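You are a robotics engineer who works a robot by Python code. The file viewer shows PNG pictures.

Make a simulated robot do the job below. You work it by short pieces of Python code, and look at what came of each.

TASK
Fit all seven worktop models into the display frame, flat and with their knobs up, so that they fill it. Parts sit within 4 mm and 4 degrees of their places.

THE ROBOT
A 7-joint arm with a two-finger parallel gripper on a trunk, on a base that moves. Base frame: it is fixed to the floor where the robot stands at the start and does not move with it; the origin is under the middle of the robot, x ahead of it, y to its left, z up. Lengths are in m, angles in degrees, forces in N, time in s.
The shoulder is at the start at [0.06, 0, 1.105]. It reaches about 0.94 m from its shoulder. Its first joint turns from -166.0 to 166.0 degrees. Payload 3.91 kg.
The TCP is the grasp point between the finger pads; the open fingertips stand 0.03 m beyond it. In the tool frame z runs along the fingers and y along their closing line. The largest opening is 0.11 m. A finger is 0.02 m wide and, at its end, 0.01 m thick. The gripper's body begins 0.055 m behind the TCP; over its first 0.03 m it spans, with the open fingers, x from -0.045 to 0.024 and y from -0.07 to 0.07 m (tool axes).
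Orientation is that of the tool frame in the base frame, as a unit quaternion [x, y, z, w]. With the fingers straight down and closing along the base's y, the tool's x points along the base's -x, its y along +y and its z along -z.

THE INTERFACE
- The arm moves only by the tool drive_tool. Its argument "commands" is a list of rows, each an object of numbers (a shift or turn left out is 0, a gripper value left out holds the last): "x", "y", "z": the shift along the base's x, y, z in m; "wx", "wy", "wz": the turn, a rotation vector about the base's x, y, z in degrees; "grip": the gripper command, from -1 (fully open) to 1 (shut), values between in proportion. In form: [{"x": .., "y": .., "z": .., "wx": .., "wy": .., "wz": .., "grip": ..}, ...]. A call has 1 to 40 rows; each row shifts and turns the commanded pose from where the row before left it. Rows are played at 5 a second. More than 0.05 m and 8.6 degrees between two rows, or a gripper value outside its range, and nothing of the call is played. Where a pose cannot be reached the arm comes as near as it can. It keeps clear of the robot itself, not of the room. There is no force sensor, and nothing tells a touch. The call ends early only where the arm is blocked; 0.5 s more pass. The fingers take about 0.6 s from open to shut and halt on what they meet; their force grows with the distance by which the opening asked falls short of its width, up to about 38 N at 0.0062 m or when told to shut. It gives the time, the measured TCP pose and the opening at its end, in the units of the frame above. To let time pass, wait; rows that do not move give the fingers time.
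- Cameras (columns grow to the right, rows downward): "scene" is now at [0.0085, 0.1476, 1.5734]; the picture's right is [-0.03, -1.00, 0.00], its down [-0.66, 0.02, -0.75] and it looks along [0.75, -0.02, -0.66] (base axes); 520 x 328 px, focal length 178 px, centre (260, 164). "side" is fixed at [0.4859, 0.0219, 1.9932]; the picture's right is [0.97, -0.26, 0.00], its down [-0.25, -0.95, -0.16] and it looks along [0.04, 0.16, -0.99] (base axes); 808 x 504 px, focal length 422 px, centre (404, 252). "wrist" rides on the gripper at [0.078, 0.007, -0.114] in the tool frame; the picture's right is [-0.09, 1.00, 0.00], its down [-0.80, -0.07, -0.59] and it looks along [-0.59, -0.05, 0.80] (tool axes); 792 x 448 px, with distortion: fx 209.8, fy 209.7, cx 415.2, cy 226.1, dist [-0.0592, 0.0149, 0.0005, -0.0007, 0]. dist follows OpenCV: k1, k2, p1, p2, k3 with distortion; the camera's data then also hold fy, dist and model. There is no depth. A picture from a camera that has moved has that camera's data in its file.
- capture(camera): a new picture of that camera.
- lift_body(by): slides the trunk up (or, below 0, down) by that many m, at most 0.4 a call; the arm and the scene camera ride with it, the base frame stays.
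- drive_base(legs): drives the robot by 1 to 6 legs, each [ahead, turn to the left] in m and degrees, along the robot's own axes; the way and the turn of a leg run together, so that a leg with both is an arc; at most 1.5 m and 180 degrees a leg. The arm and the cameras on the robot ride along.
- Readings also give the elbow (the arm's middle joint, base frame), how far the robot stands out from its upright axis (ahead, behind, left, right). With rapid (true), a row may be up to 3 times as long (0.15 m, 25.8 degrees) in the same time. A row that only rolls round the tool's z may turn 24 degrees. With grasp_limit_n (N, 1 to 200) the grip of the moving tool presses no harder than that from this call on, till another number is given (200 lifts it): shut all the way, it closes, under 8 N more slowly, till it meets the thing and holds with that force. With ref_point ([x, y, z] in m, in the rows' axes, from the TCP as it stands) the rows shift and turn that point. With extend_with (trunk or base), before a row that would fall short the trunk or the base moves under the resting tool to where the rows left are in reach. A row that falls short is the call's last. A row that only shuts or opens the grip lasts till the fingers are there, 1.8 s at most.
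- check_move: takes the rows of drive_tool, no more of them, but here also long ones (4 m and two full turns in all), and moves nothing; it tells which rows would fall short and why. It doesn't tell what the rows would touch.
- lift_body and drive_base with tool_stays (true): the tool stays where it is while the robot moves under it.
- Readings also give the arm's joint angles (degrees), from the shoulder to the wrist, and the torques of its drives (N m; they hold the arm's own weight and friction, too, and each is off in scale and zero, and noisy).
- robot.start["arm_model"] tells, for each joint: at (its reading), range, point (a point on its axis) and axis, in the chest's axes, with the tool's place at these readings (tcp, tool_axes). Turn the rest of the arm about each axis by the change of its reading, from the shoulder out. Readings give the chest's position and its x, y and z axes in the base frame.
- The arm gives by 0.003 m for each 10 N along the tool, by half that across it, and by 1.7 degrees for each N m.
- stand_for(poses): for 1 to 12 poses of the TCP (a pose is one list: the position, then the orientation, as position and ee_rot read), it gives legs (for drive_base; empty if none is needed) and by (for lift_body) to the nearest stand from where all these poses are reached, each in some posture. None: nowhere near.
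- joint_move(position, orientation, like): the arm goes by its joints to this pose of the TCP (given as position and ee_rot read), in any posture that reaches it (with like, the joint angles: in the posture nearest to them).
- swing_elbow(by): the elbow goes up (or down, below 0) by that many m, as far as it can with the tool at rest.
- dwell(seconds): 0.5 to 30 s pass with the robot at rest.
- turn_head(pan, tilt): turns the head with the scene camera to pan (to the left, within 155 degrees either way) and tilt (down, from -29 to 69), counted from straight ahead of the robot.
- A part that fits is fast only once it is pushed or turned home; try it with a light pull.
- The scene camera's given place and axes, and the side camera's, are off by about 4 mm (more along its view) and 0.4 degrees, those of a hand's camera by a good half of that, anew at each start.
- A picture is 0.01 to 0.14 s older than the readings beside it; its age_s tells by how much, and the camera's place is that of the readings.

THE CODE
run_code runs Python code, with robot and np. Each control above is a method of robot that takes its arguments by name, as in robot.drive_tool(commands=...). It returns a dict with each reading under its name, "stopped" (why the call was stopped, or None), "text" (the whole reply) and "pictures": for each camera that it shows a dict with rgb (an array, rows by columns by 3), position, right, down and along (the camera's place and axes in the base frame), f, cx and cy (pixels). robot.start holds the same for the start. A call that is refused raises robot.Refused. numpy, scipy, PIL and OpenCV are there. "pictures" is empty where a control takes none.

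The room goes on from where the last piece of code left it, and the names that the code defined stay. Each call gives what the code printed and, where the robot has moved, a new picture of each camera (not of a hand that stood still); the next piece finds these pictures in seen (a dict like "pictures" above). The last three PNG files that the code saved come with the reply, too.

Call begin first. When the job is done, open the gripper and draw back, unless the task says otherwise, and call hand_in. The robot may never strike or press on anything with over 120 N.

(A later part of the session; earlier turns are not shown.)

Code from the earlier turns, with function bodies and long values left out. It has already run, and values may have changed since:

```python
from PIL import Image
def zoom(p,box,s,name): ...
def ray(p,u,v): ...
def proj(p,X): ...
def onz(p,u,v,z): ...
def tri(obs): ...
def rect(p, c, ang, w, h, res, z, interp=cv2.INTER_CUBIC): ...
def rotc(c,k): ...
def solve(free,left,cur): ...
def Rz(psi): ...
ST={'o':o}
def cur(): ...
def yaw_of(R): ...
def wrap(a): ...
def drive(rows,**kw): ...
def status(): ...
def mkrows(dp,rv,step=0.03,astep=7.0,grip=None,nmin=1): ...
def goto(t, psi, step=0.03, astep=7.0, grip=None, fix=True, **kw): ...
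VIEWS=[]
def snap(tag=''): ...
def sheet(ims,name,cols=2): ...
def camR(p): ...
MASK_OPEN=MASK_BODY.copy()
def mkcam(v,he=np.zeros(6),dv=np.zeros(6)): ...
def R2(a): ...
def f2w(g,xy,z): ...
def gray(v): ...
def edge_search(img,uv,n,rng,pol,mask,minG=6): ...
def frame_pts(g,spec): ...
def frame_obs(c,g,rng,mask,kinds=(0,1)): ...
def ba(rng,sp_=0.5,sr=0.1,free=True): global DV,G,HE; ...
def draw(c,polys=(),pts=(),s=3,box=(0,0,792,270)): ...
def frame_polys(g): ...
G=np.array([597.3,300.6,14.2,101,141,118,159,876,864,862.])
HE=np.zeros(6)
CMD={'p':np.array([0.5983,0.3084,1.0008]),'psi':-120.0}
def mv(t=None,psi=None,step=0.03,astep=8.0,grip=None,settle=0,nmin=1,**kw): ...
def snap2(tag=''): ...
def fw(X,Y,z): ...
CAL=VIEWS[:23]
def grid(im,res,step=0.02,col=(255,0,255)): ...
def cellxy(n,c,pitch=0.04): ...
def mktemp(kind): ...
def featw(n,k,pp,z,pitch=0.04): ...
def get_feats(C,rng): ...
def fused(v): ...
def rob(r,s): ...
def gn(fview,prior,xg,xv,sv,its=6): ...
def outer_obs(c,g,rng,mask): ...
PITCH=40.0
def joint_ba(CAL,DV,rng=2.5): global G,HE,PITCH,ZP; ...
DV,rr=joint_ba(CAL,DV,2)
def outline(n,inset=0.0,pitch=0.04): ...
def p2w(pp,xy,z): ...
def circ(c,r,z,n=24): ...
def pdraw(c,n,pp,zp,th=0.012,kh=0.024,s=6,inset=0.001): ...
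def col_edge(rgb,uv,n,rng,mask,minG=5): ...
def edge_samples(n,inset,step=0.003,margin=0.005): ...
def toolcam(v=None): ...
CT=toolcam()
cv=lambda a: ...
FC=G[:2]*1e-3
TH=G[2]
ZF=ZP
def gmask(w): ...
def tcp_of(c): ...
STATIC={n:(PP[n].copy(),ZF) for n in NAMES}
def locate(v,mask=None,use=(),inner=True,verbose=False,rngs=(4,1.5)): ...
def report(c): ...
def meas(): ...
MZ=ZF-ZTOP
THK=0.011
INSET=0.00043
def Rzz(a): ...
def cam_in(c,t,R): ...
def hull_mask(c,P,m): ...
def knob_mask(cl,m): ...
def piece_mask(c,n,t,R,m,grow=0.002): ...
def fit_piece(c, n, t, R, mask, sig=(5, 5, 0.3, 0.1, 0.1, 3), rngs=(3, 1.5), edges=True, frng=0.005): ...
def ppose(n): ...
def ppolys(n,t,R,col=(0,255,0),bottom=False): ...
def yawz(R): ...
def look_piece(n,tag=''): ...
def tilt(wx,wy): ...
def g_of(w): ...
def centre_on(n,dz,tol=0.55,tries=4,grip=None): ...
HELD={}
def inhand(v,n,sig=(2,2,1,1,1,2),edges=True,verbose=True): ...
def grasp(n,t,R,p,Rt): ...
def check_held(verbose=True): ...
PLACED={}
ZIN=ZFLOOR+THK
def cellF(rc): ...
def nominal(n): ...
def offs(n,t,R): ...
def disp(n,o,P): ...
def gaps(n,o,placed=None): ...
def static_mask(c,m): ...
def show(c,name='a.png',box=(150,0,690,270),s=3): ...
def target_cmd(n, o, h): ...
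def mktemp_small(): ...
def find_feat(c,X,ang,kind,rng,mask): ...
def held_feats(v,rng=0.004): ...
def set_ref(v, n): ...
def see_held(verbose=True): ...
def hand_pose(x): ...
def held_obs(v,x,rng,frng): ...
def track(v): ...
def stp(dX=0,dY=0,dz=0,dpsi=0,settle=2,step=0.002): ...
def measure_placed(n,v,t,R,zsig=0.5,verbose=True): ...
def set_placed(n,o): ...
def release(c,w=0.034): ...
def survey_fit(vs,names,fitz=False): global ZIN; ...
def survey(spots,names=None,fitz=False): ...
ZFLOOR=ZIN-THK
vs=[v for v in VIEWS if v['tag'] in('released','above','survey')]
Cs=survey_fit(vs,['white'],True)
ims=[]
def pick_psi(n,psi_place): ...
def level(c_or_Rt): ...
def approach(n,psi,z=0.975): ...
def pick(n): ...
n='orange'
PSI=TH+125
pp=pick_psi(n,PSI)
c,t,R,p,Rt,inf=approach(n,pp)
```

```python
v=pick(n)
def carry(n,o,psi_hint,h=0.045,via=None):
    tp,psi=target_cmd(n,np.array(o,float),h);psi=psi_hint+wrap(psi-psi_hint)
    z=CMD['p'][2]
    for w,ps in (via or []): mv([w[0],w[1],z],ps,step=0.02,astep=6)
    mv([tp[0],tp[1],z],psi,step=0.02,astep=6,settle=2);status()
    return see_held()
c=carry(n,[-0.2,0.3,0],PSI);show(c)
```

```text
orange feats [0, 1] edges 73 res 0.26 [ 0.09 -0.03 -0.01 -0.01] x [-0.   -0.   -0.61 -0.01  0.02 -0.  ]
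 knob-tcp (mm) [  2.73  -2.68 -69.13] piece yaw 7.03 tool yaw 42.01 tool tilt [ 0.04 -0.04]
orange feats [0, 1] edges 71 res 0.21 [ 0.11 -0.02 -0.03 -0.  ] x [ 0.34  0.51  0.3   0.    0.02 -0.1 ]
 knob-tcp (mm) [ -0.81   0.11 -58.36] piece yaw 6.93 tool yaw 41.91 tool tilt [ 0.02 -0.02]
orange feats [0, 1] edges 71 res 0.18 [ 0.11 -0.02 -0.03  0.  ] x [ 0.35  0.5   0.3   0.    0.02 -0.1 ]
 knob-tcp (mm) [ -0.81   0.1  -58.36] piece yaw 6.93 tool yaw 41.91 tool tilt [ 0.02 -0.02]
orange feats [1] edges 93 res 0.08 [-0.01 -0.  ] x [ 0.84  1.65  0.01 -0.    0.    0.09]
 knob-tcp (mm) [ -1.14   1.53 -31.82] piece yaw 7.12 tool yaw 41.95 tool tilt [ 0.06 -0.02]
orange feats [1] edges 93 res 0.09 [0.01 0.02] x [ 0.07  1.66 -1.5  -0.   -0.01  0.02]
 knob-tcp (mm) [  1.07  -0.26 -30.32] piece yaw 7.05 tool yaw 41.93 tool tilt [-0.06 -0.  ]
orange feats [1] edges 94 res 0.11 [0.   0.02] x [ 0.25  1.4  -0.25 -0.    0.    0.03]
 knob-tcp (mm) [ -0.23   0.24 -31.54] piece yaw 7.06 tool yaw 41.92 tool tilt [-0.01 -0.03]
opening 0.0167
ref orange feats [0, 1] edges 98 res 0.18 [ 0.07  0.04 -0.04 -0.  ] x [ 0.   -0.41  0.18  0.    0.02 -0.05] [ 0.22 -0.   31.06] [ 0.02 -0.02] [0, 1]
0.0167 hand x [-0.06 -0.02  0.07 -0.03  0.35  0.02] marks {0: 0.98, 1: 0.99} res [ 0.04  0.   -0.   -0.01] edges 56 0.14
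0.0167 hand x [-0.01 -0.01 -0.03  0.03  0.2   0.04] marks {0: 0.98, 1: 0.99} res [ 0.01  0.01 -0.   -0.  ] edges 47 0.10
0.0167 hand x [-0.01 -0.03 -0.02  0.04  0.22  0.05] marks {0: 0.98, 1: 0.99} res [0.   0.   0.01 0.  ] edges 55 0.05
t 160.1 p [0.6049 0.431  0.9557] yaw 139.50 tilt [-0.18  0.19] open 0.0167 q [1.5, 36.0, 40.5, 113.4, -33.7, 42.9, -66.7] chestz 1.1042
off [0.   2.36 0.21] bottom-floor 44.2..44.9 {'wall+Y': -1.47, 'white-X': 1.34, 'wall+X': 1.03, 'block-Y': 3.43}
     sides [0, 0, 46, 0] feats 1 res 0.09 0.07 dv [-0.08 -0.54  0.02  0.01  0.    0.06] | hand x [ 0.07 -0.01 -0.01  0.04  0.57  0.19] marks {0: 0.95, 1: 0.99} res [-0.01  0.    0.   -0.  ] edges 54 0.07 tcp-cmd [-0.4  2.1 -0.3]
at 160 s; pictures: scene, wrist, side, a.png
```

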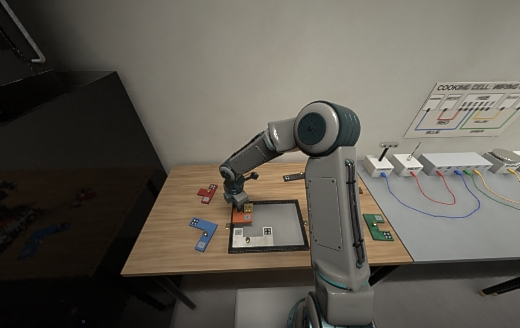

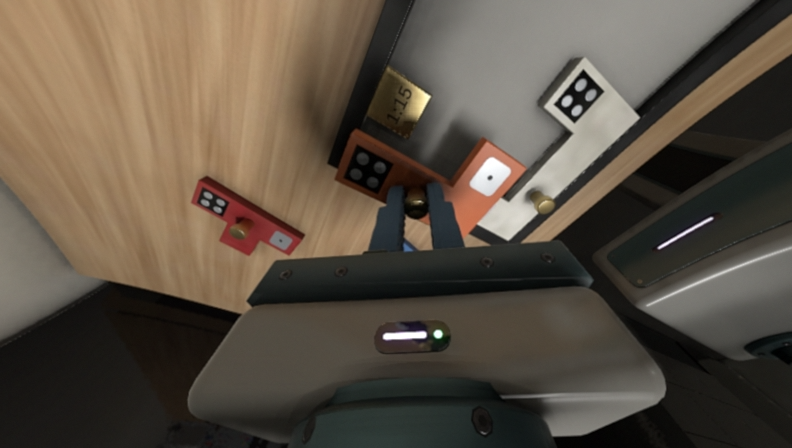

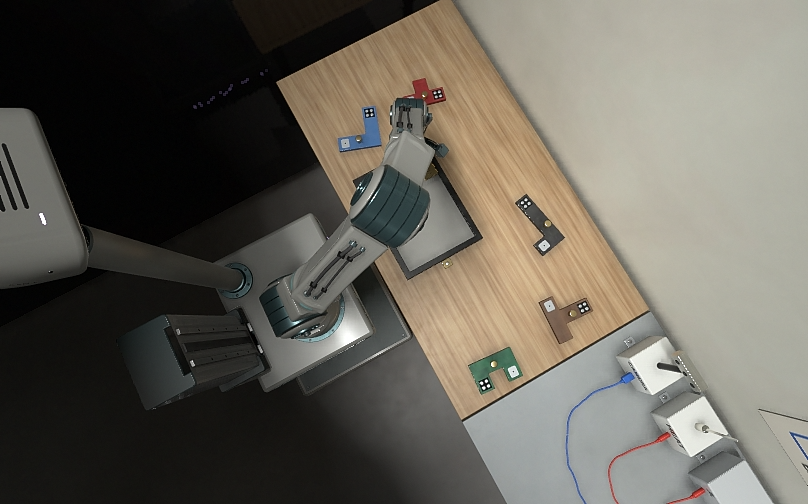

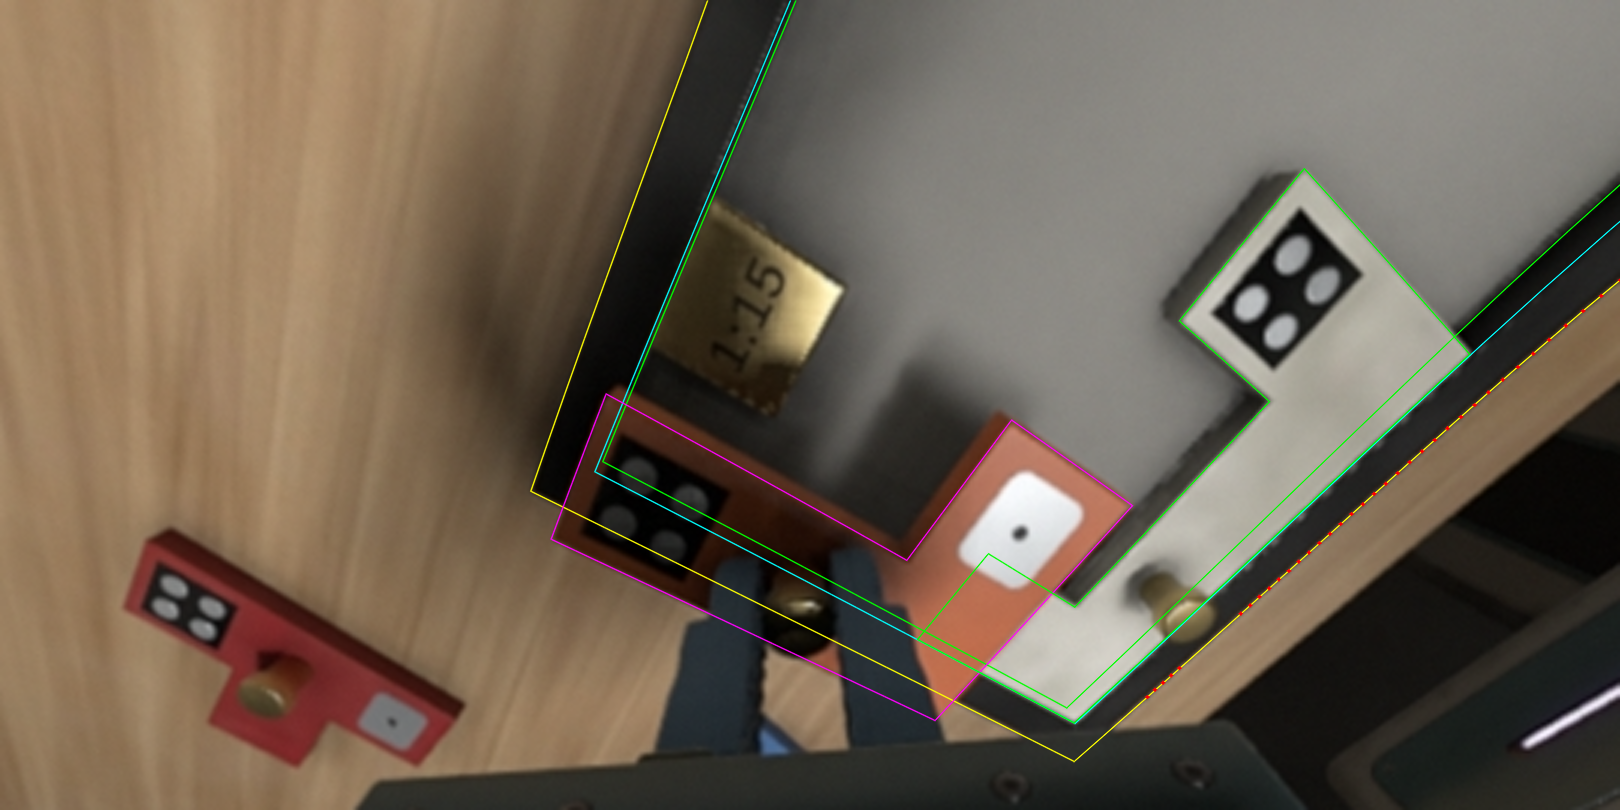

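```python
# calibrate the block's top outline from the first views
C=[mkcam(fused(v),HE,DV[i]) for i,v in enumerate(CAL)]
BC=cellF((0,1))*1e-3
def block_obs(c,b,mask,rng=1.5):
    # b: half sizes of sides 1,2,3 and z (mm)
    X=[];Nn=[];sdl=[]
    for j,N in enumerate(([0,1],[-1,0],[0,-1])):
        N=np.array(N,float);T=np.array([-N[1],N[0]])
        for t in np.arange(-0.014,0.0141,0.002):X.append(BC+N*b[j]*1e-3+T*t);Nn.append(N);sdl.append(j)
    P=np.array(X);N=np.array(Nn);sdl=np.array(sdl);z=b[3]*1e-3;X=f2w(G,P,z);D=X-c['position'];uv=proj(c,X)
    tt=proj(c,f2w(G,P+0.001*np.stack([-N[:,1],N[:,0]],1),z))-uv;tt/=np.linalg.norm(tt,axis=1,keepdims=True);nn=np.stack([-tt[:,1],tt[:,0]],1)
    gn_=((proj(c,f2w(G,P+0.001*N,z))-uv)*nn).sum(1);nn*=np.sign(gn_)[:,None]
    sl=(D[:,:2]*(N@R2(TH).T)).sum(1)/-D[:,2];d,ok,_=col_edge(c['rgb'],uv,nn,rng,mask,6);ok&=(sl>0.03)&(D@c['along']>0.3*np.linalg.norm(D,axis=1))
    return X[ok],(uv+d[:,None]*nn)[ok],nn[ok],sdl[ok],(d/abs(gn_))[ok],sl[ok]
for i,c in enumerate(C):
    X,uv,nn,sdl,d,sl=block_obs(c,[19.4,19.4,19.4,880],MASK_OPEN,2)
    if len(X):print(i,[(j,round(float(np.median(d[sdl==j])),2),round(float(sl[sdl==j].mean()),2)) for j in range(3) if (sdl==j).sum()>5])
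v=VIEWS[-1]
m=gmask(v['opening']);piece_mask(CT,n,HELD['t'],HELD['R'],m,0.003);static_mask(mkcam(fused(v),HE),m)
for use in (['white'],['white','red'],['red']):
    c=locate(v,m,use=use,verbose=True)
```

```text
0 [(0, 0.02, 0.28)]
2 [(0, -0.54, 0.61)]
3 [(0, -0.84, 0.67)]
4 [(0, -0.2, 0.6)]
5 [(0, 0.5, 0.44), (1, -0.96, 0.08)]
6 [(0, -0.45, 0.84)]
8 [(0, 0.28, 0.16)]
9 [(0, 0.12, 0.06), (2, -0.23, 0.09)]
10 [(0, -1.33, 0.18)]
11 [(0, -1.45, 0.06), (2, -1.5, 0.05)]
13 [(2, -0.5, 0.42)]
14 [(0, 0.28, 0.12), (2, 0.22, 0.09)]
15 [(0, -0.45, 0.89)]
16 [(0, -0.43, 0.87)]
17 [(0, 0.52, 0.31)]
18 [(0, 0.37, 0.23)]
19 [(2, 0.08, 0.22)]
20 [(0, -0.45, 0.73)]
sides [0, 0, 46, 0] feats 1 res 0.09 0.07 dv [-0.08 -0.54  0.02  0.01  0.    0.06]
sides [0, 0, 46, 0] feats 3 res 0.08 0.07 dv [-0.03 -0.55  0.25  0.04 -0.02  0.06]
sides [0, 0, 46, 0] feats 2 res 0.09 0.10 dv [-0.   -0.25  0.12  0.03  0.01  0.03]
at 160 s; pictures: none, as the robot has not moved
```

```python
REFS=['red','blue','black']
def see_held(verbose=True):
    n=HELD['n'];v=snap2('place')
    if v['opening']<0.012: raise RuntimeError('lost the piece')
    s=track(v)
    m=gmask(v['opening']);piece_mask(CT,n,HELD['t'],HELD['R'],m,0.002);static_mask(mkcam(fused(v),HE),m)
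    c=locate(v,m,use=list(PLACED)+[k for k in REFS if k in STATIC and k not in PLACED]);p,Rt=tcp_of(c);t=p+Rt.apply(HELD['t']);R=Rt*HELD['R'];o=offs(n,t,R)
    O=outline(n,INSET,PITCH*1e-3);zb=(R.apply(np.c_[O,np.full(len(O),-THK)])+t)[:,2]
    ob=offs(n,t+R.apply([0,0,-THK]),R)
    if verbose:
        print('off',np.round(o,2),'under',np.round(ob[:2],2),'bottom-floor %.1f..%.1f'%((zb.min()-ZFLOOR)*1e3,(zb.max()-ZFLOOR)*1e3),gaps(n,ob))
        print('    ',c['info'],'|',s,'tcp-cmd',np.round((p-CMD['p'])*1e3,1))
    c.update(t=t,Rp=R,o=o,ob=ob,zb=(zb-ZFLOOR)*1e3);return c
stp(0,-2,-30,step=0.008);c=see_held();show(c)
```

```text
off [0.43 0.32 0.12] under [0.46 0.33] bottom-floor 15.6..16.0 {'wall+Y': 0.64, 'white-X': 1.83, 'wall+X': 0.6, 'block-Y': 1.37}
     sides [0, 1, 35, 0] feats 3 res 0.09 0.05 dv [-0.36 -0.29 -0.43  0.04 -0.04  0.11] | hand x [ 0.15  0.02 -0.12  0.13  0.27  0.18] marks {0: 0.96, 1: 0.99} res [-0.04  0.02 -0.01 -0.  ] edges 56 0.24 tcp-cmd [0.1 2.1 0.8]
at 161 s; pictures: scene, wrist, side, a.png
```

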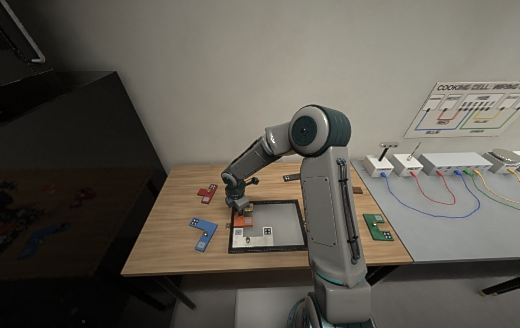

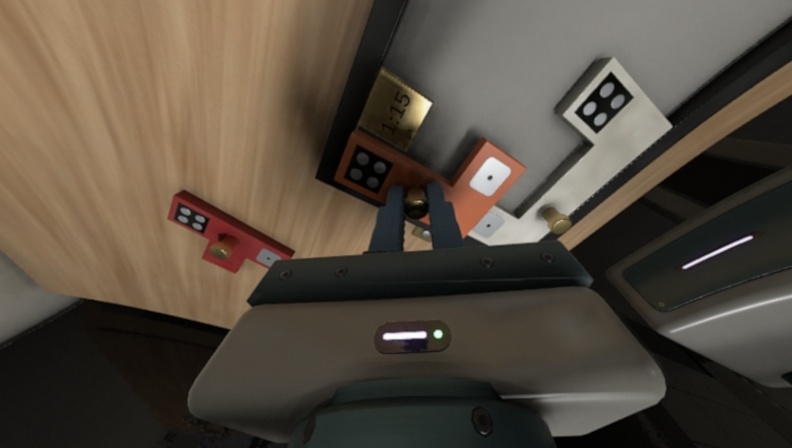

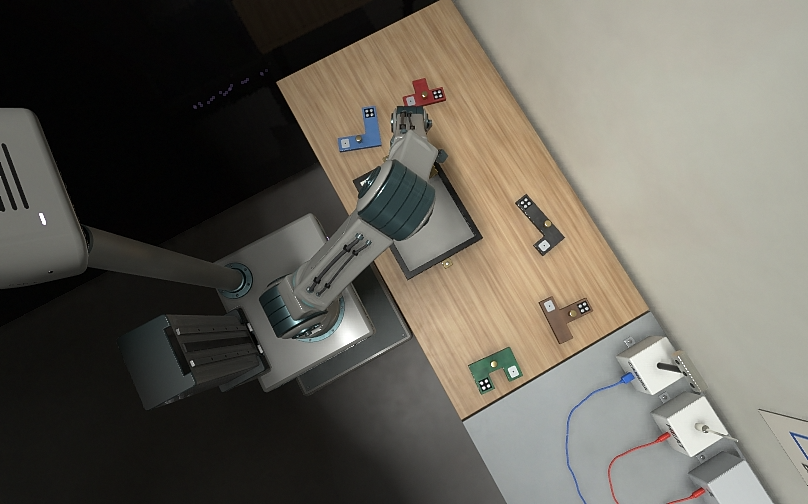

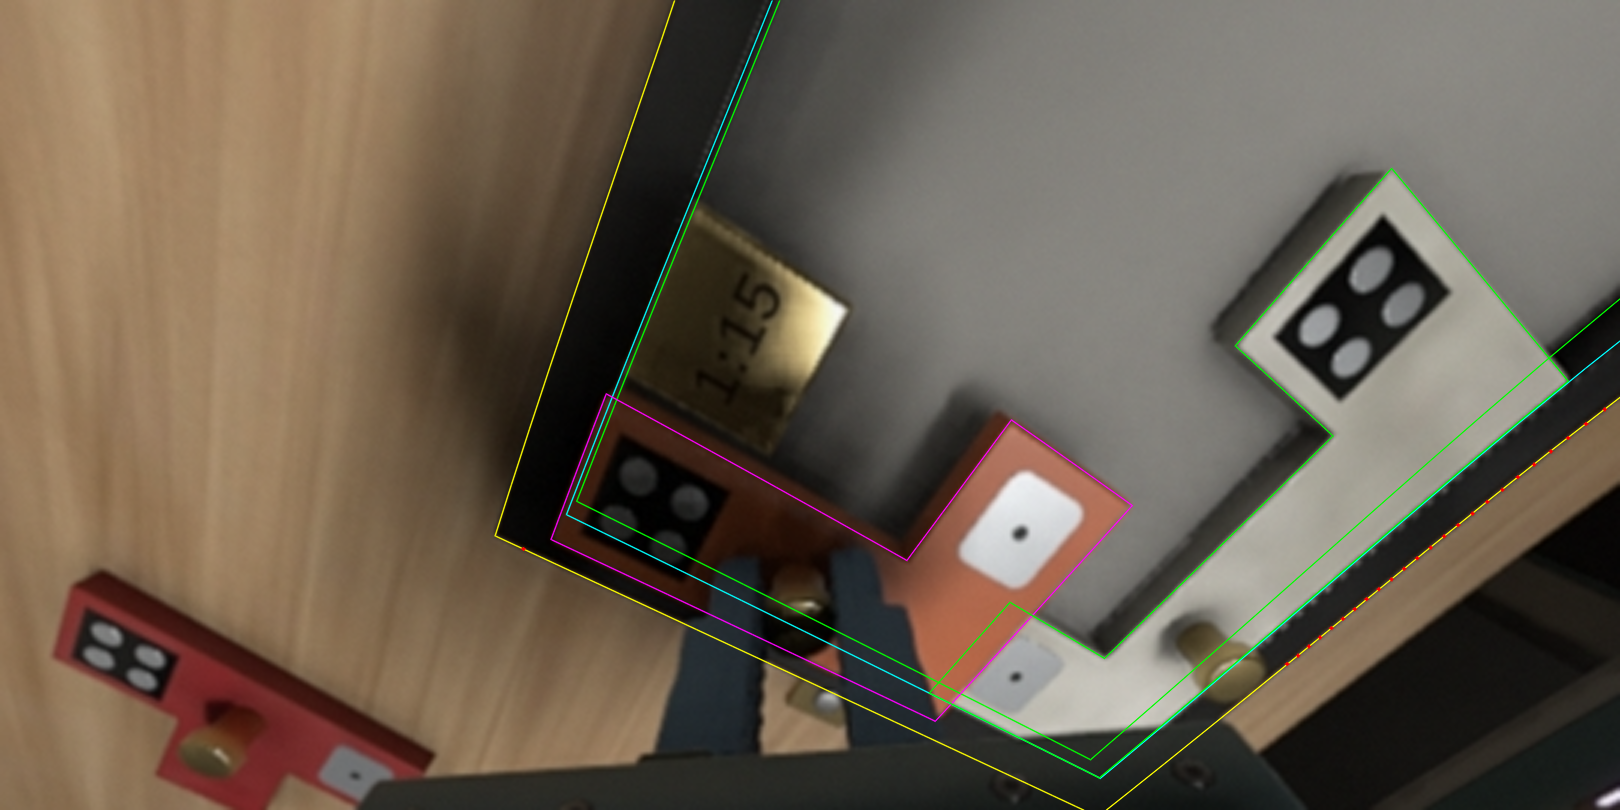

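```python
def descend_steps(steps,ming=0.3):
    for dz in steps:
        stp(0,0,-dz);c=see_held()
        if min(gaps(HELD['n'],c['ob']).values())<ming and c['zb'].min()>9: print('PAUSE: small gap');break
    return c
stp(-1,0,-3);c=see_held()
if min(gaps(n,c['ob']).values())>0.35: c=descend_steps([3,3])
show(c)
```

```text
off [-0.99 -0.55  0.11] under [-0.94 -0.55] bottom-floor 12.5..13.1 {'wall+Y': 1.54, 'white-X': 0.43, 'wall+X': 2.01, 'block-Y': 0.49}
     sides [0, 11, 34, 0] feats 3 res 0.08 0.02 dv [ 0.42 -0.54  0.62  0.04 -0.06  0.05] | hand x [ 0.14  0.03 -0.12  0.16  0.36  0.2 ] marks {0: 0.96, 1: 0.99} res [-0.05  0.02 -0.01 -0.  ] edges 56 0.41 tcp-cmd [-0.1  1.2  0.8]
off [-1.47 -0.48  0.12] under [-1.45 -0.47] bottom-floor 10.1..10.3 {'wall+Y': 1.45, 'white-X': -0.09, 'wall+X': 2.51, 'block-Y': 0.57}
     sides [0, 11, 34, 0] feats 3 res 0.10 0.04 dv [-0.7  -0.54 -0.08  0.    0.01  0.11] | hand x [ 0.08  0.02 -0.01  0.12  0.28  0.18] marks {0: 0.96, 1: 0.99} res [-0.01  0.03 -0.01 -0.  ] edges 41 0.19 tcp-cmd [-0.5  1.1  1.3]
PAUSE: small gap
code13:8: RuntimeWarning: invalid value encountered in cast
  cv2.polylines(im,[(f(proj(c,Q))*16).round().astype(np.int32)],True,col,1,cv2.LINE_AA,4)
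at 163 s; pictures: scene, wrist, side, a.png
```

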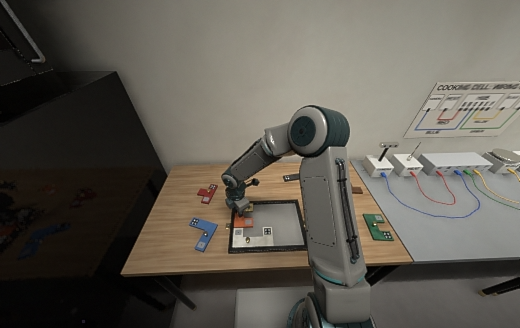

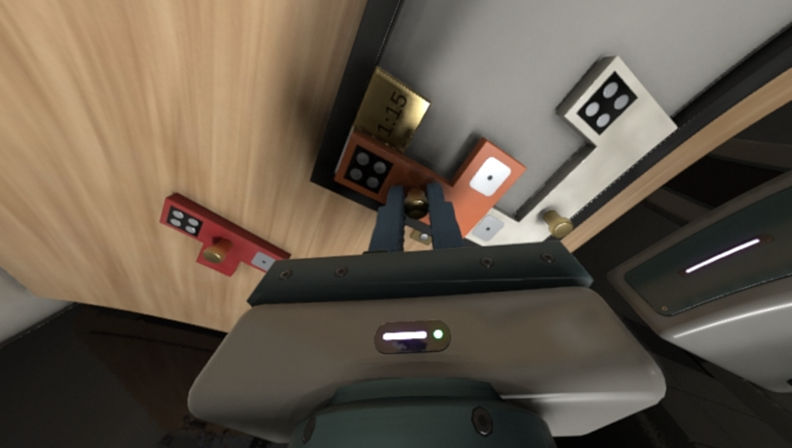

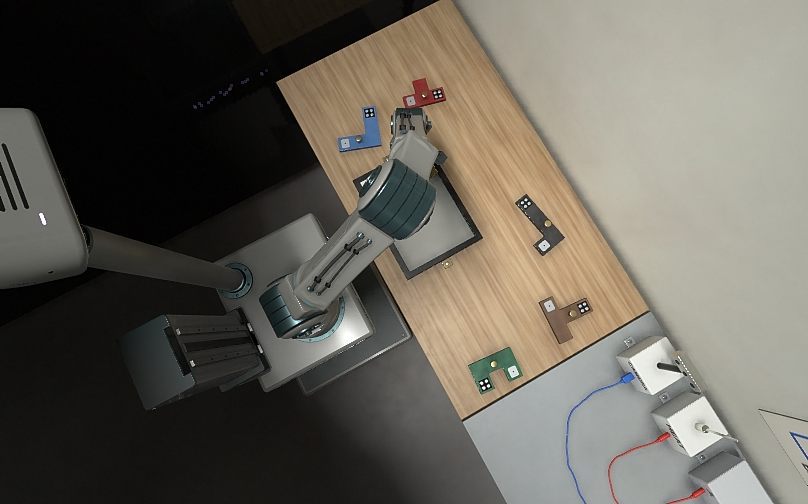

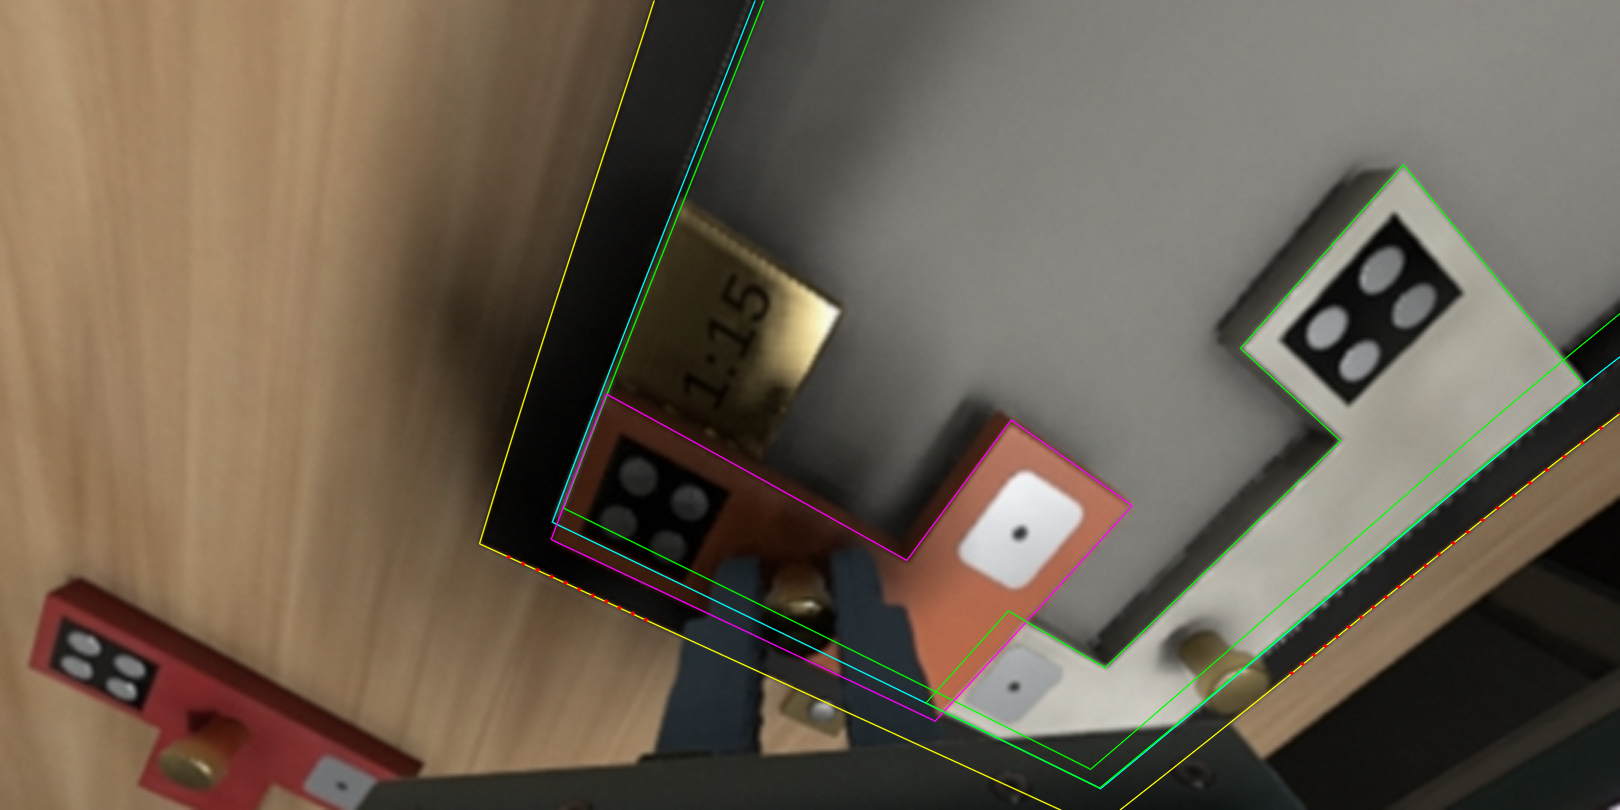

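```python
stp(1,0,0);c=see_held()
if min(gaps(n,c['ob']).values())>0.3: c=descend_steps([2,3])
```

```text
off [-1.4  -0.43  0.1 ] under [-1.35 -0.44] bottom-floor 9.9..10.5 {'wall+Y': 1.44, 'white-X': 0.02, 'wall+X': 2.42, 'block-Y': 0.6}
     sides [0, 11, 34, 0] feats 3 res 0.10 0.04 dv [-0.65 -0.46 -0.11  0.02 -0.01  0.1 ] | hand x [ 0.06  0.02 -0.    0.14  0.37  0.19] marks {0: 0.96, 1: 0.99} res [-0.02  0.03 -0.01 -0.01] edges 41 0.16 tcp-cmd [-1.5  0.9  1.3]
at 164 s; pictures: scene, wrist, side
```

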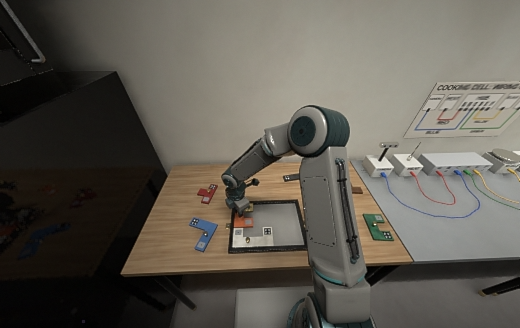

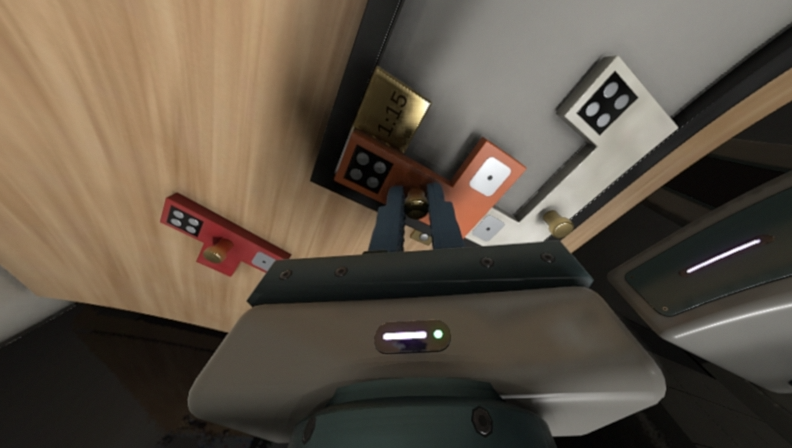

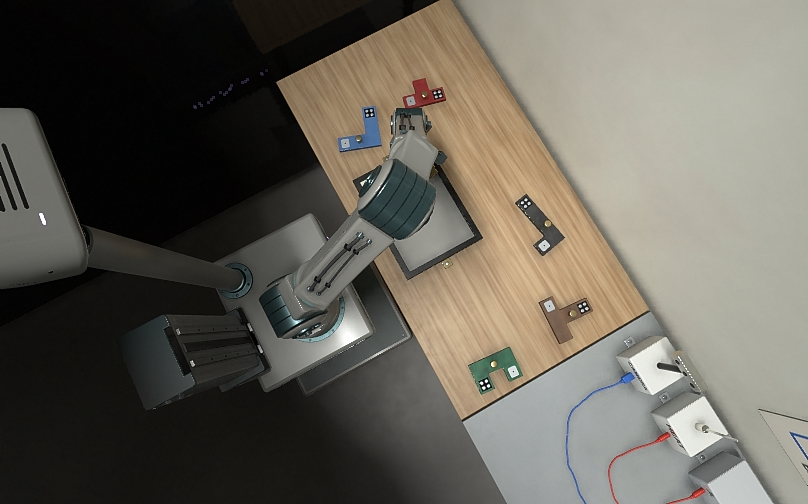

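```python
stp(0,0,2);c=see_held()
stp(0.5,0.3,0);c=see_held()
print(ST['o']['text'])
```

```text
off [-0.85  0.11  0.07] under [-0.79  0.11] bottom-floor 12.1..12.8 {'wall+Y': 0.91, 'white-X': 0.59, 'wall+X': 1.87, 'block-Y': 1.14}
     sides [0, 11, 34, 0] feats 3 res 0.09 0.06 dv [ 0.07 -0.25 -0.29  0.01 -0.04  0.11] | hand x [ 0.09  0.02 -0.08  0.18  0.38  0.22] marks {0: 0.96, 1: 0.99} res [-0.05  0.02 -0.01 -0.  ] edges 56 0.33 tcp-cmd [-1.1  1.6  1.5]
off [0.31 0.2  0.05] under [0.37 0.19] bottom-floor 12.3..13.0 {'wall+Y': 0.86, 'white-X': 1.76, 'wall+X': 0.71, 'block-Y': 1.21}
     sides [0, 11, 34, 0] feats 3 res 0.06 0.04 dv [-0.2   0.28  0.3   0.03 -0.01  0.1 ] | hand x [ 0.06  0.03 -0.03  0.19  0.48  0.23] marks {0: 0.96, 1: 0.99} res [-0.05  0.02 -0.01 -0.  ] edges 56 0.16 tcp-cmd [-0.4  1.5  1.7]
time_s: 165.5
position: [0.6063, 0.4284, 0.9234]
ee_rot: [0.938, -0.347, -0.002, -0.001]
opening: 0.0167
joint angles: [-0.6, 39.1, 37.3, 114.1, -36.9, 39.1, -64.4]
joint torques: [-0.42, -19.47, 2.53, -3.46, -0.02, 0.01, 0.11]
elbow: [0.5242, 0.1951, 1.3811]
joints allow a turn about the tool's z of: [320.0, -130.0]
trunk travel left (down, up): [-0.55, 0.06]
robot x, y, heading: [0.2121, 0.0957, 13.5]
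stands out: [0.521, 0.258, 0.29, 0.258]
chest position: [0.2142, 0.095, 1.1042]
chest axes: [[0.9714, 0.2375, -0.0001], [-0.2375, 0.9714, -0.0002], [0.0001, 0.0002, 1.0]]
head pan, tilt: [-1.7, 41.4]
at 166 s; pictures: scene, wrist, side
```

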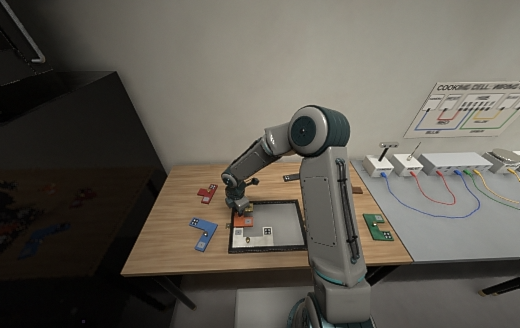

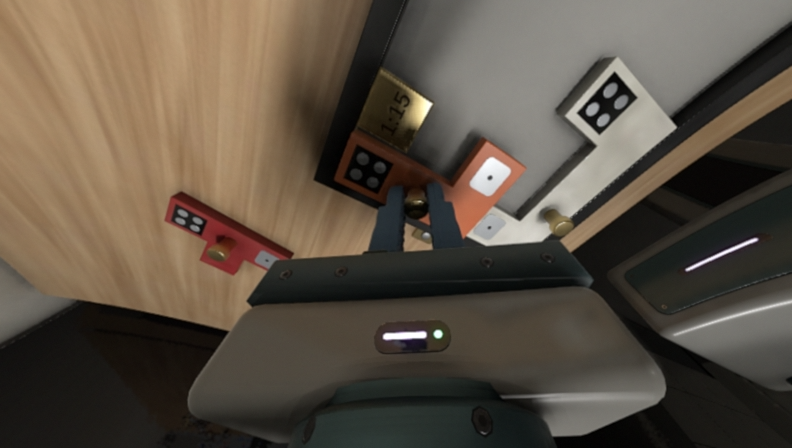

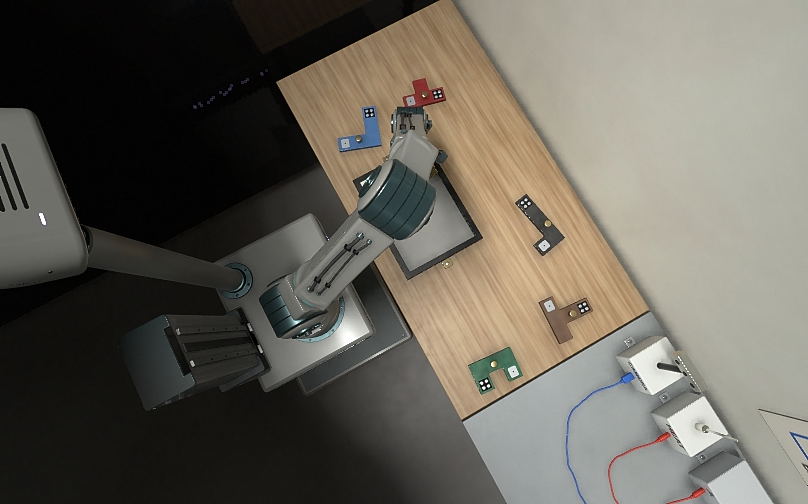

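```python
c=descend_steps([2,2,3,3],0.15)
show(c)
```

```text
off [-0.31 -0.07  0.07] under [-0.26 -0.08] bottom-floor 9.0..9.6 {'wall+Y': 1.1, 'white-X': 1.13, 'wall+X': 1.33, 'block-Y': 0.95}
     sides [0, 11, 33, 0] feats 3 res 0.11 0.04 dv [ 0.18  0.08  0.71  0.02 -0.    0.01] | hand x [ 0.09  0.02 -0.07  0.19  0.39  0.23] marks {0: 0.96, 1: 0.99} res [-0.05  0.02 -0.01 -0.  ] edges 56 0.27 tcp-cmd [-1.   1.2  0.3]
off [0.01 0.16 0.09] under [0.06 0.16] bottom-floor 7.5..8.2 {'wall+Y': 0.85, 'white-X': 1.44, 'wall+X': 1.01, 'block-Y': 1.19}
     sides [0, 12, 33, 0] feats 3 res 0.09 0.05 dv [-0.32 -0.08 -0.64  0.01 -0.03  0.09] | hand x [ 0.08  0.03 -0.06  0.18  0.4   0.22] marks {0: 0.96, 1: 0.99} res [-0.05  0.02 -0.01 -0.  ] edges 56 0.17 tcp-cmd [-0.7  1.5  0.9]
off [0.6  0.39 0.1 ] under [0.66 0.38] bottom-floor 4.3..4.9 {'wall+Y': 0.61, 'white-X': 2.03, 'wall+X': 0.41, 'block-Y': 1.42}
     sides [0, 12, 32, 0] feats 3 res 0.09 0.04 dv [-0.29 -0.05  0.53  0.02 -0.01  0.08] | hand x [ 0.07  0.02 -0.05  0.17  0.4   0.2 ] marks {0: 0.96, 1: 0.99} res [-0.04  0.02 -0.01 -0.  ] edges 56 0.12 tcp-cmd [-0.2  1.8  0.7]
off [0.11 0.5  0.03] under [0.17 0.49] bottom-floor 0.6..1.3 {'wall+Y': 0.58, 'white-X': 1.57, 'wall+X': 0.92, 'block-Y': 1.5}
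     sides [0, 12, 31, 0] feats 2 res 0.07 0.03 dv [-0.48 -0.34  0.72  0.02 -0.    0.08] | hand x [ 0.07  0.02 -0.06  0.17  0.47  0.21] marks {0: 0.96, 1: 0.99} res [-0.04  0.02 -0.01 -0.  ] edges 40 0.36 tcp-cmd [-0.7  1.8 -0. ]
at 169 s; pictures: scene, wrist, side, a.png
```

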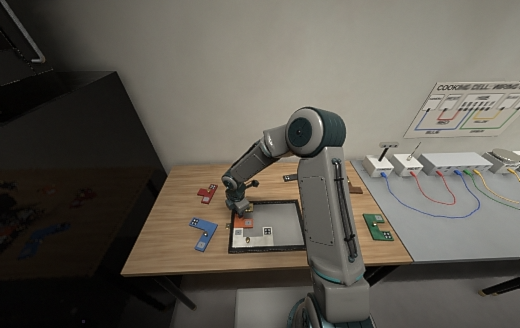

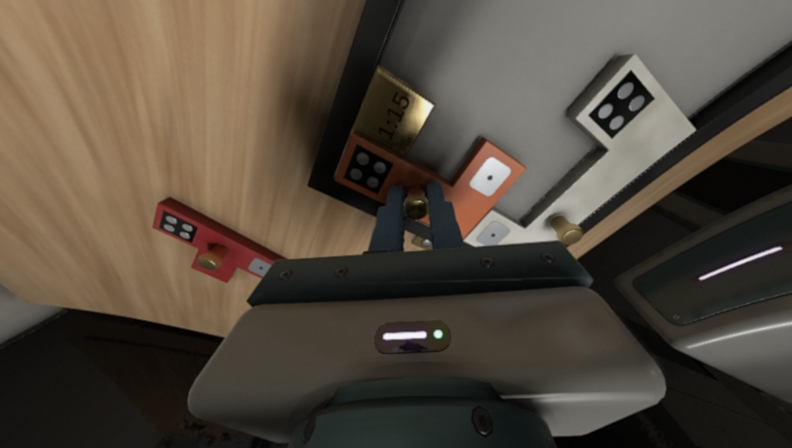

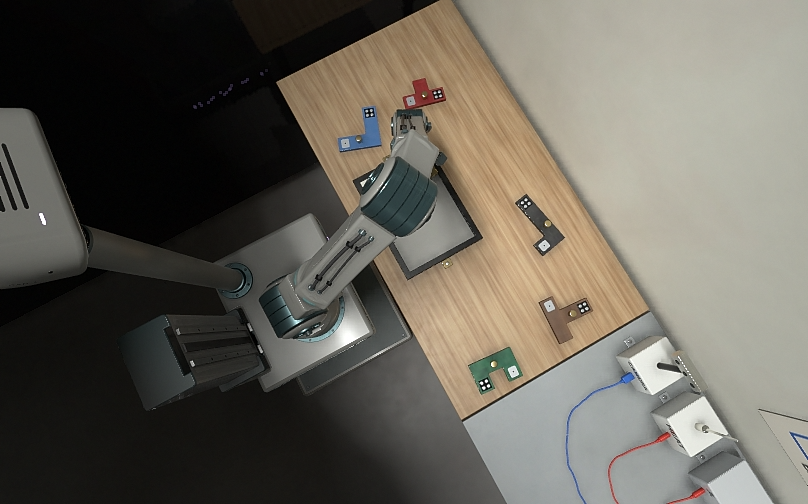

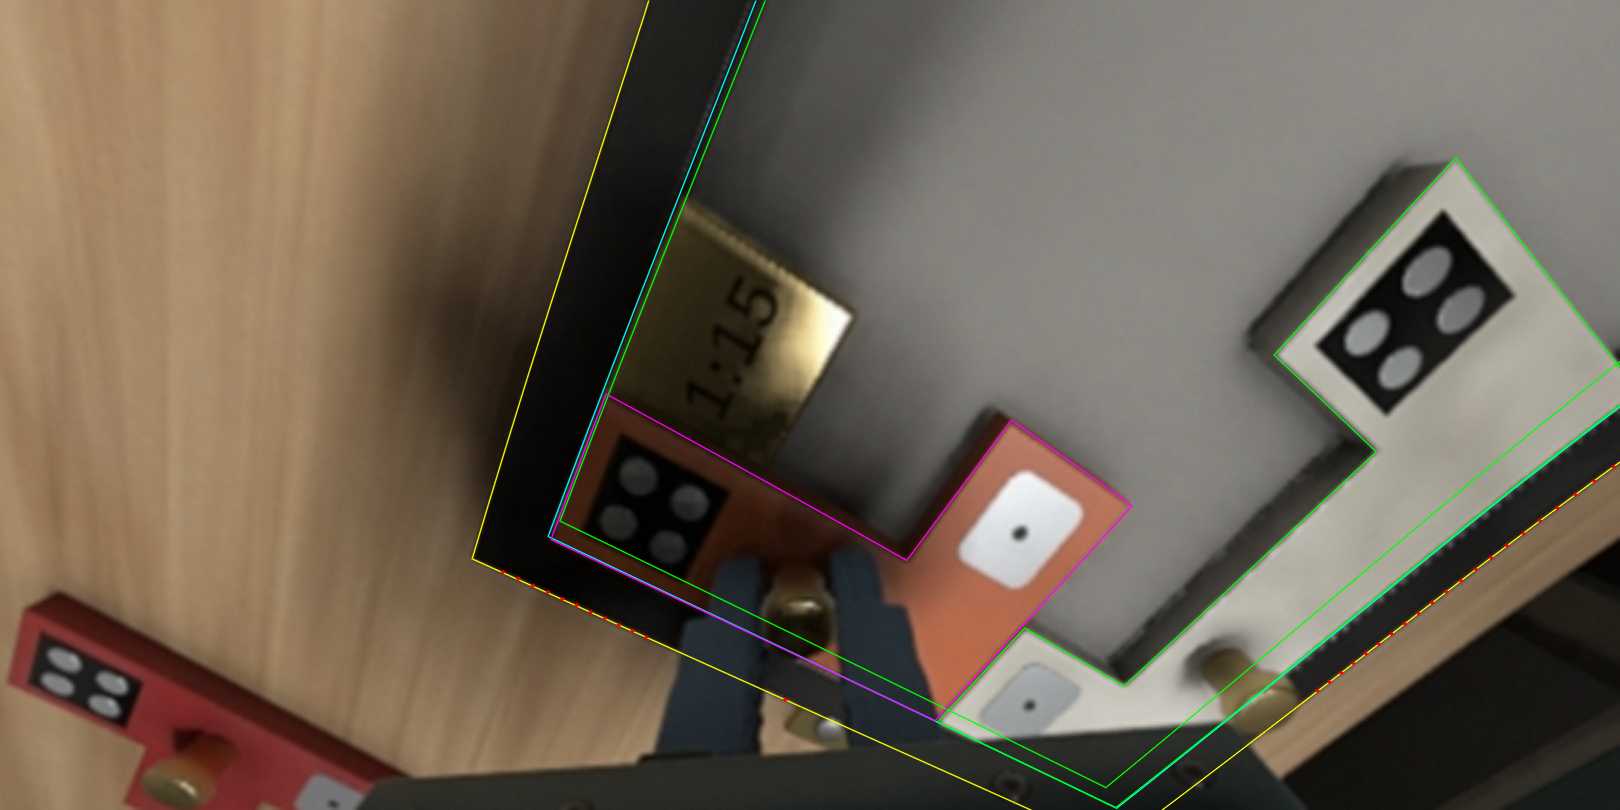

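```python
stp(-0.4,0.3,-1);c=see_held()
if c['zb'].mean()>0.4: stp(0,0,-0.7);c=see_held()
def release(c,w=0.034):
    n=HELD['n']
    drive([{'grip':g_of(0.021)}]*2+[{'grip':g_of(w)}]*2);print('opening',ST['o']['opening'])
    mv(CMD['p']+[0,0,0.03],step=0.008);mv(CMD['p']+[0,0,0.025],settle=1);set_placed(n,c['o'])
release(c)
Cs=survey([(0.0,0.07,0.98,104),(0.03,0.05,0.98,59),(0.04,0.06,0.98,14),(0.0,0.03,0.98,-76)]);status()
show(Cs[-1])
```

```text
off [0.01 0.5  0.05] under [0.05 0.5 ] bottom-floor 0.6..1.1 {'wall+Y': 0.55, 'white-X': 1.44, 'wall+X': 1.04, 'block-Y': 1.51}
     sides [0, 12, 31, 0] feats 2 res 0.10 0.04 dv [-0.5  -0.38  0.71  0.    0.    0.08] | hand x [ 0.09  0.01 -0.04  0.14  0.36  0.2 ] marks {0: 0.96, 1: 0.99} res [-0.01  0.03 -0.02 -0.01] edges 31 0.19 tcp-cmd [-0.3  1.6  1. ]
off [-0.33  0.59  0.04] under [-0.28  0.54] bottom-floor -0.4..0.4 {'wall+Y': 0.51, 'white-X': 1.12, 'wall+X': 1.36, 'block-Y': 1.56}
     sides [0, 12, 30, 0] feats 2 res 0.08 0.04 dv [-0.36 -0.57  0.24  0.02 -0.03  0.09] | hand x [ 0.09  0.   -0.07  0.1   0.52  0.18] marks {0: 0.96, 1: 0.99} res [-0.    0.03 -0.02 -0.01] edges 31 0.16 tcp-cmd [-0.7  1.7  0.8]
opening 0.0338
z 879.98 marks [1, 3, 3, 3] res [0.06 0.06 0.06 0.07] [0.03 0.09 0.07 0.11]
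  white [-0.45  0.83 -0.03] sd [0.09 0.12 0.05] {'wall-X': 0.59, 'wall+Y': 0.26, 'orange+X': 0.69}
  orange [-0.63  0.62  0.28] sd [0.1  0.13 0.1 ] {'wall+Y': 0.18, 'white-X': 0.69, 'wall+X': 1.63, 'block-Y': 1.72}
t 181.7 p [0.5884 0.3323 0.9804] yaw -75.94 tilt [-0.07 -0.09] open 0.0338 q [-30.3, 18.9, -9.8, 127.0, 5.6, 34.6, 106.0] chestz 1.1042
at 182 s; pictures: scene, wrist, side, a.png
```

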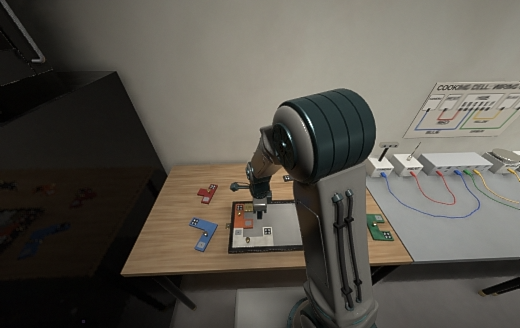

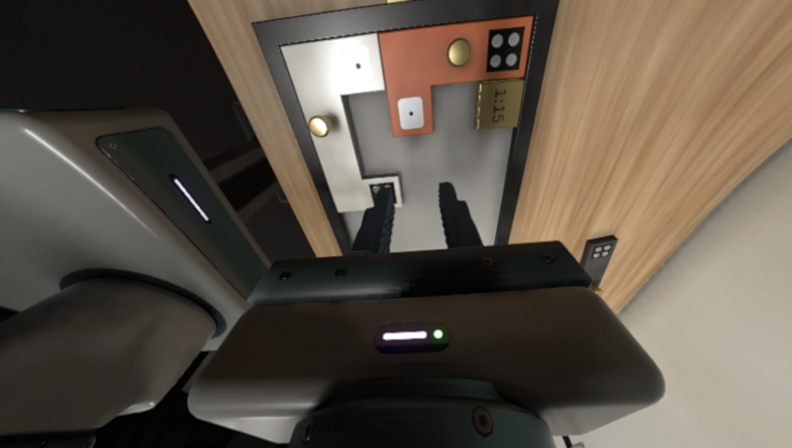

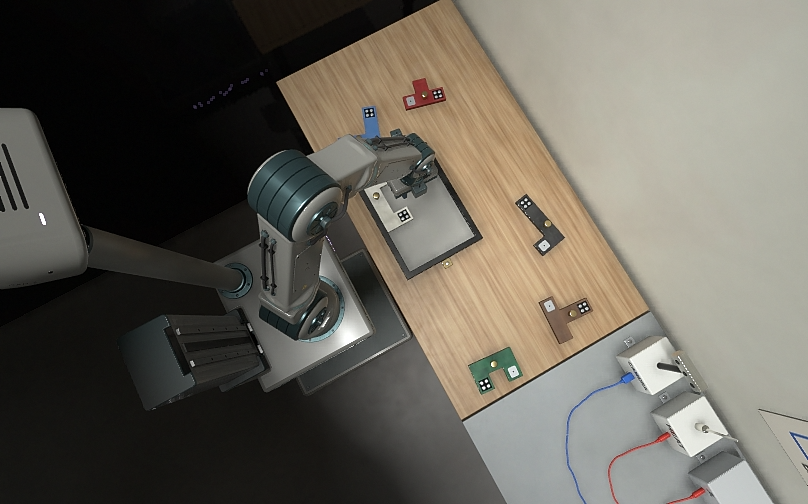

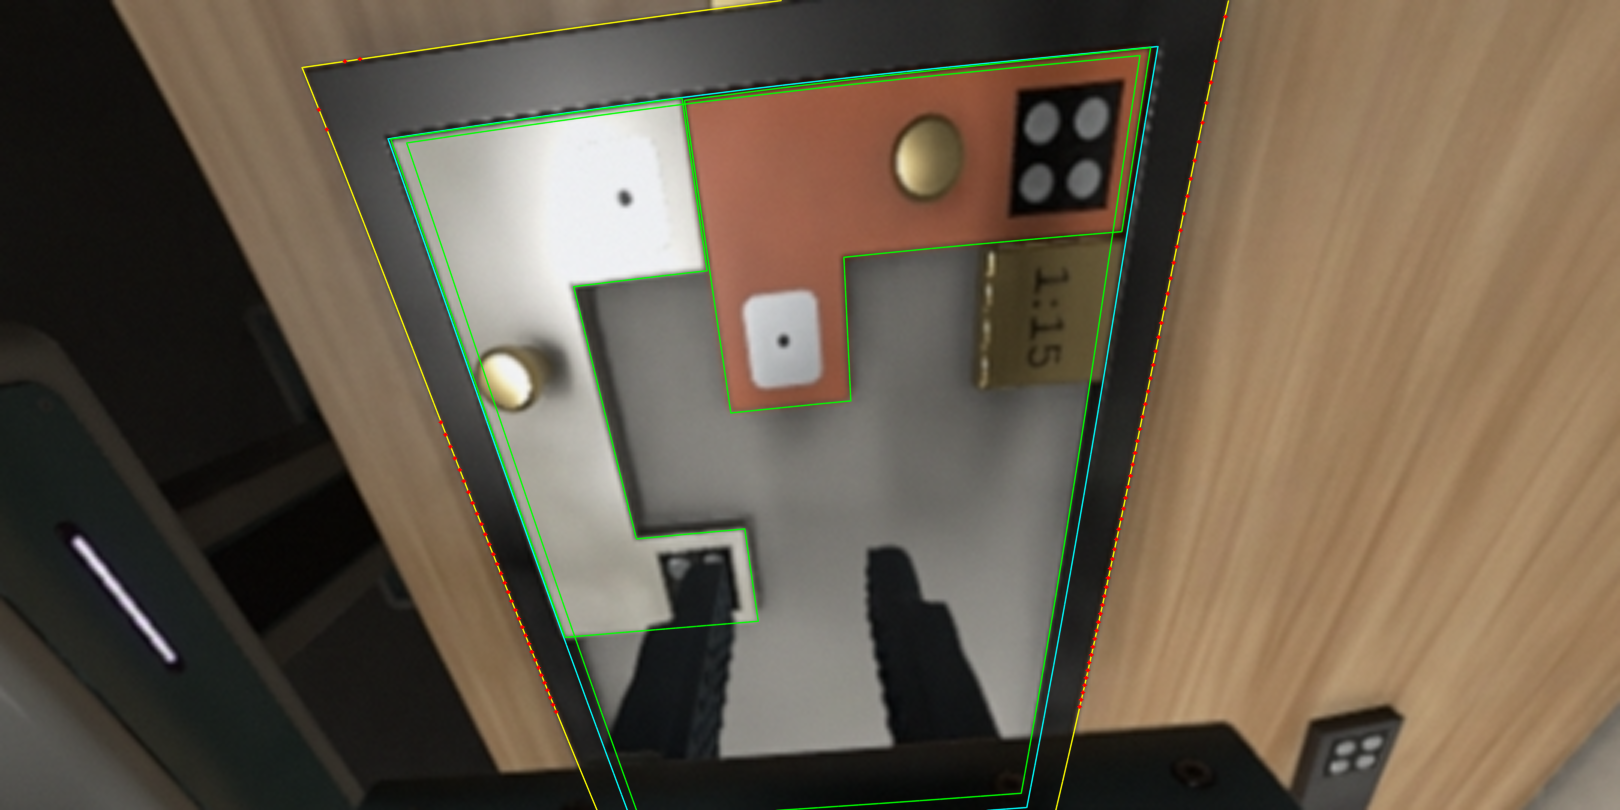

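```python
n='green';PSI=TH-20;pp=pick_psi(n,PSI);print(pp)
t,R=ppose(n);d=np.array([t[0],t[1],0.98])-CMD['p']
print(robot.check_move(commands=[{'x':d[0],'y':d[1],'z':d[2],'wz':pp-CMD['psi']},{'z':-0.078}])['text'])
c,t,R,p,Rt,inf=approach(n,pp,0.98)
Image.fromarray(draw(c,ppolys(n,t,R),[(inf['uv'],(255,0,0))],4,(230,30,630,270))).save('a.png')
```

```text
-191.3259464499888
every row is in reach
green feats [1] edges 111 res 0.32 [-0.03 -0.02] x [-0.22 -1.84 -0.73  0.01  0.02  0.24]
 knob-tcp (mm) [ -0.33  -5.42 -69.27] piece yaw 8.91 tool yaw 168.85 tool tilt [-0.12  0.27]
t 186.3 p [ 0.6805 -0.1364  0.9405] yaw 168.86 tilt [-0.21  0.25] open 0.0357 q [16.9, 38.0, -36.1, 110.7, 32.8, 42.2, 132.4] chestz 1.104
at 186 s; pictures: scene, wrist, side, a.png
```

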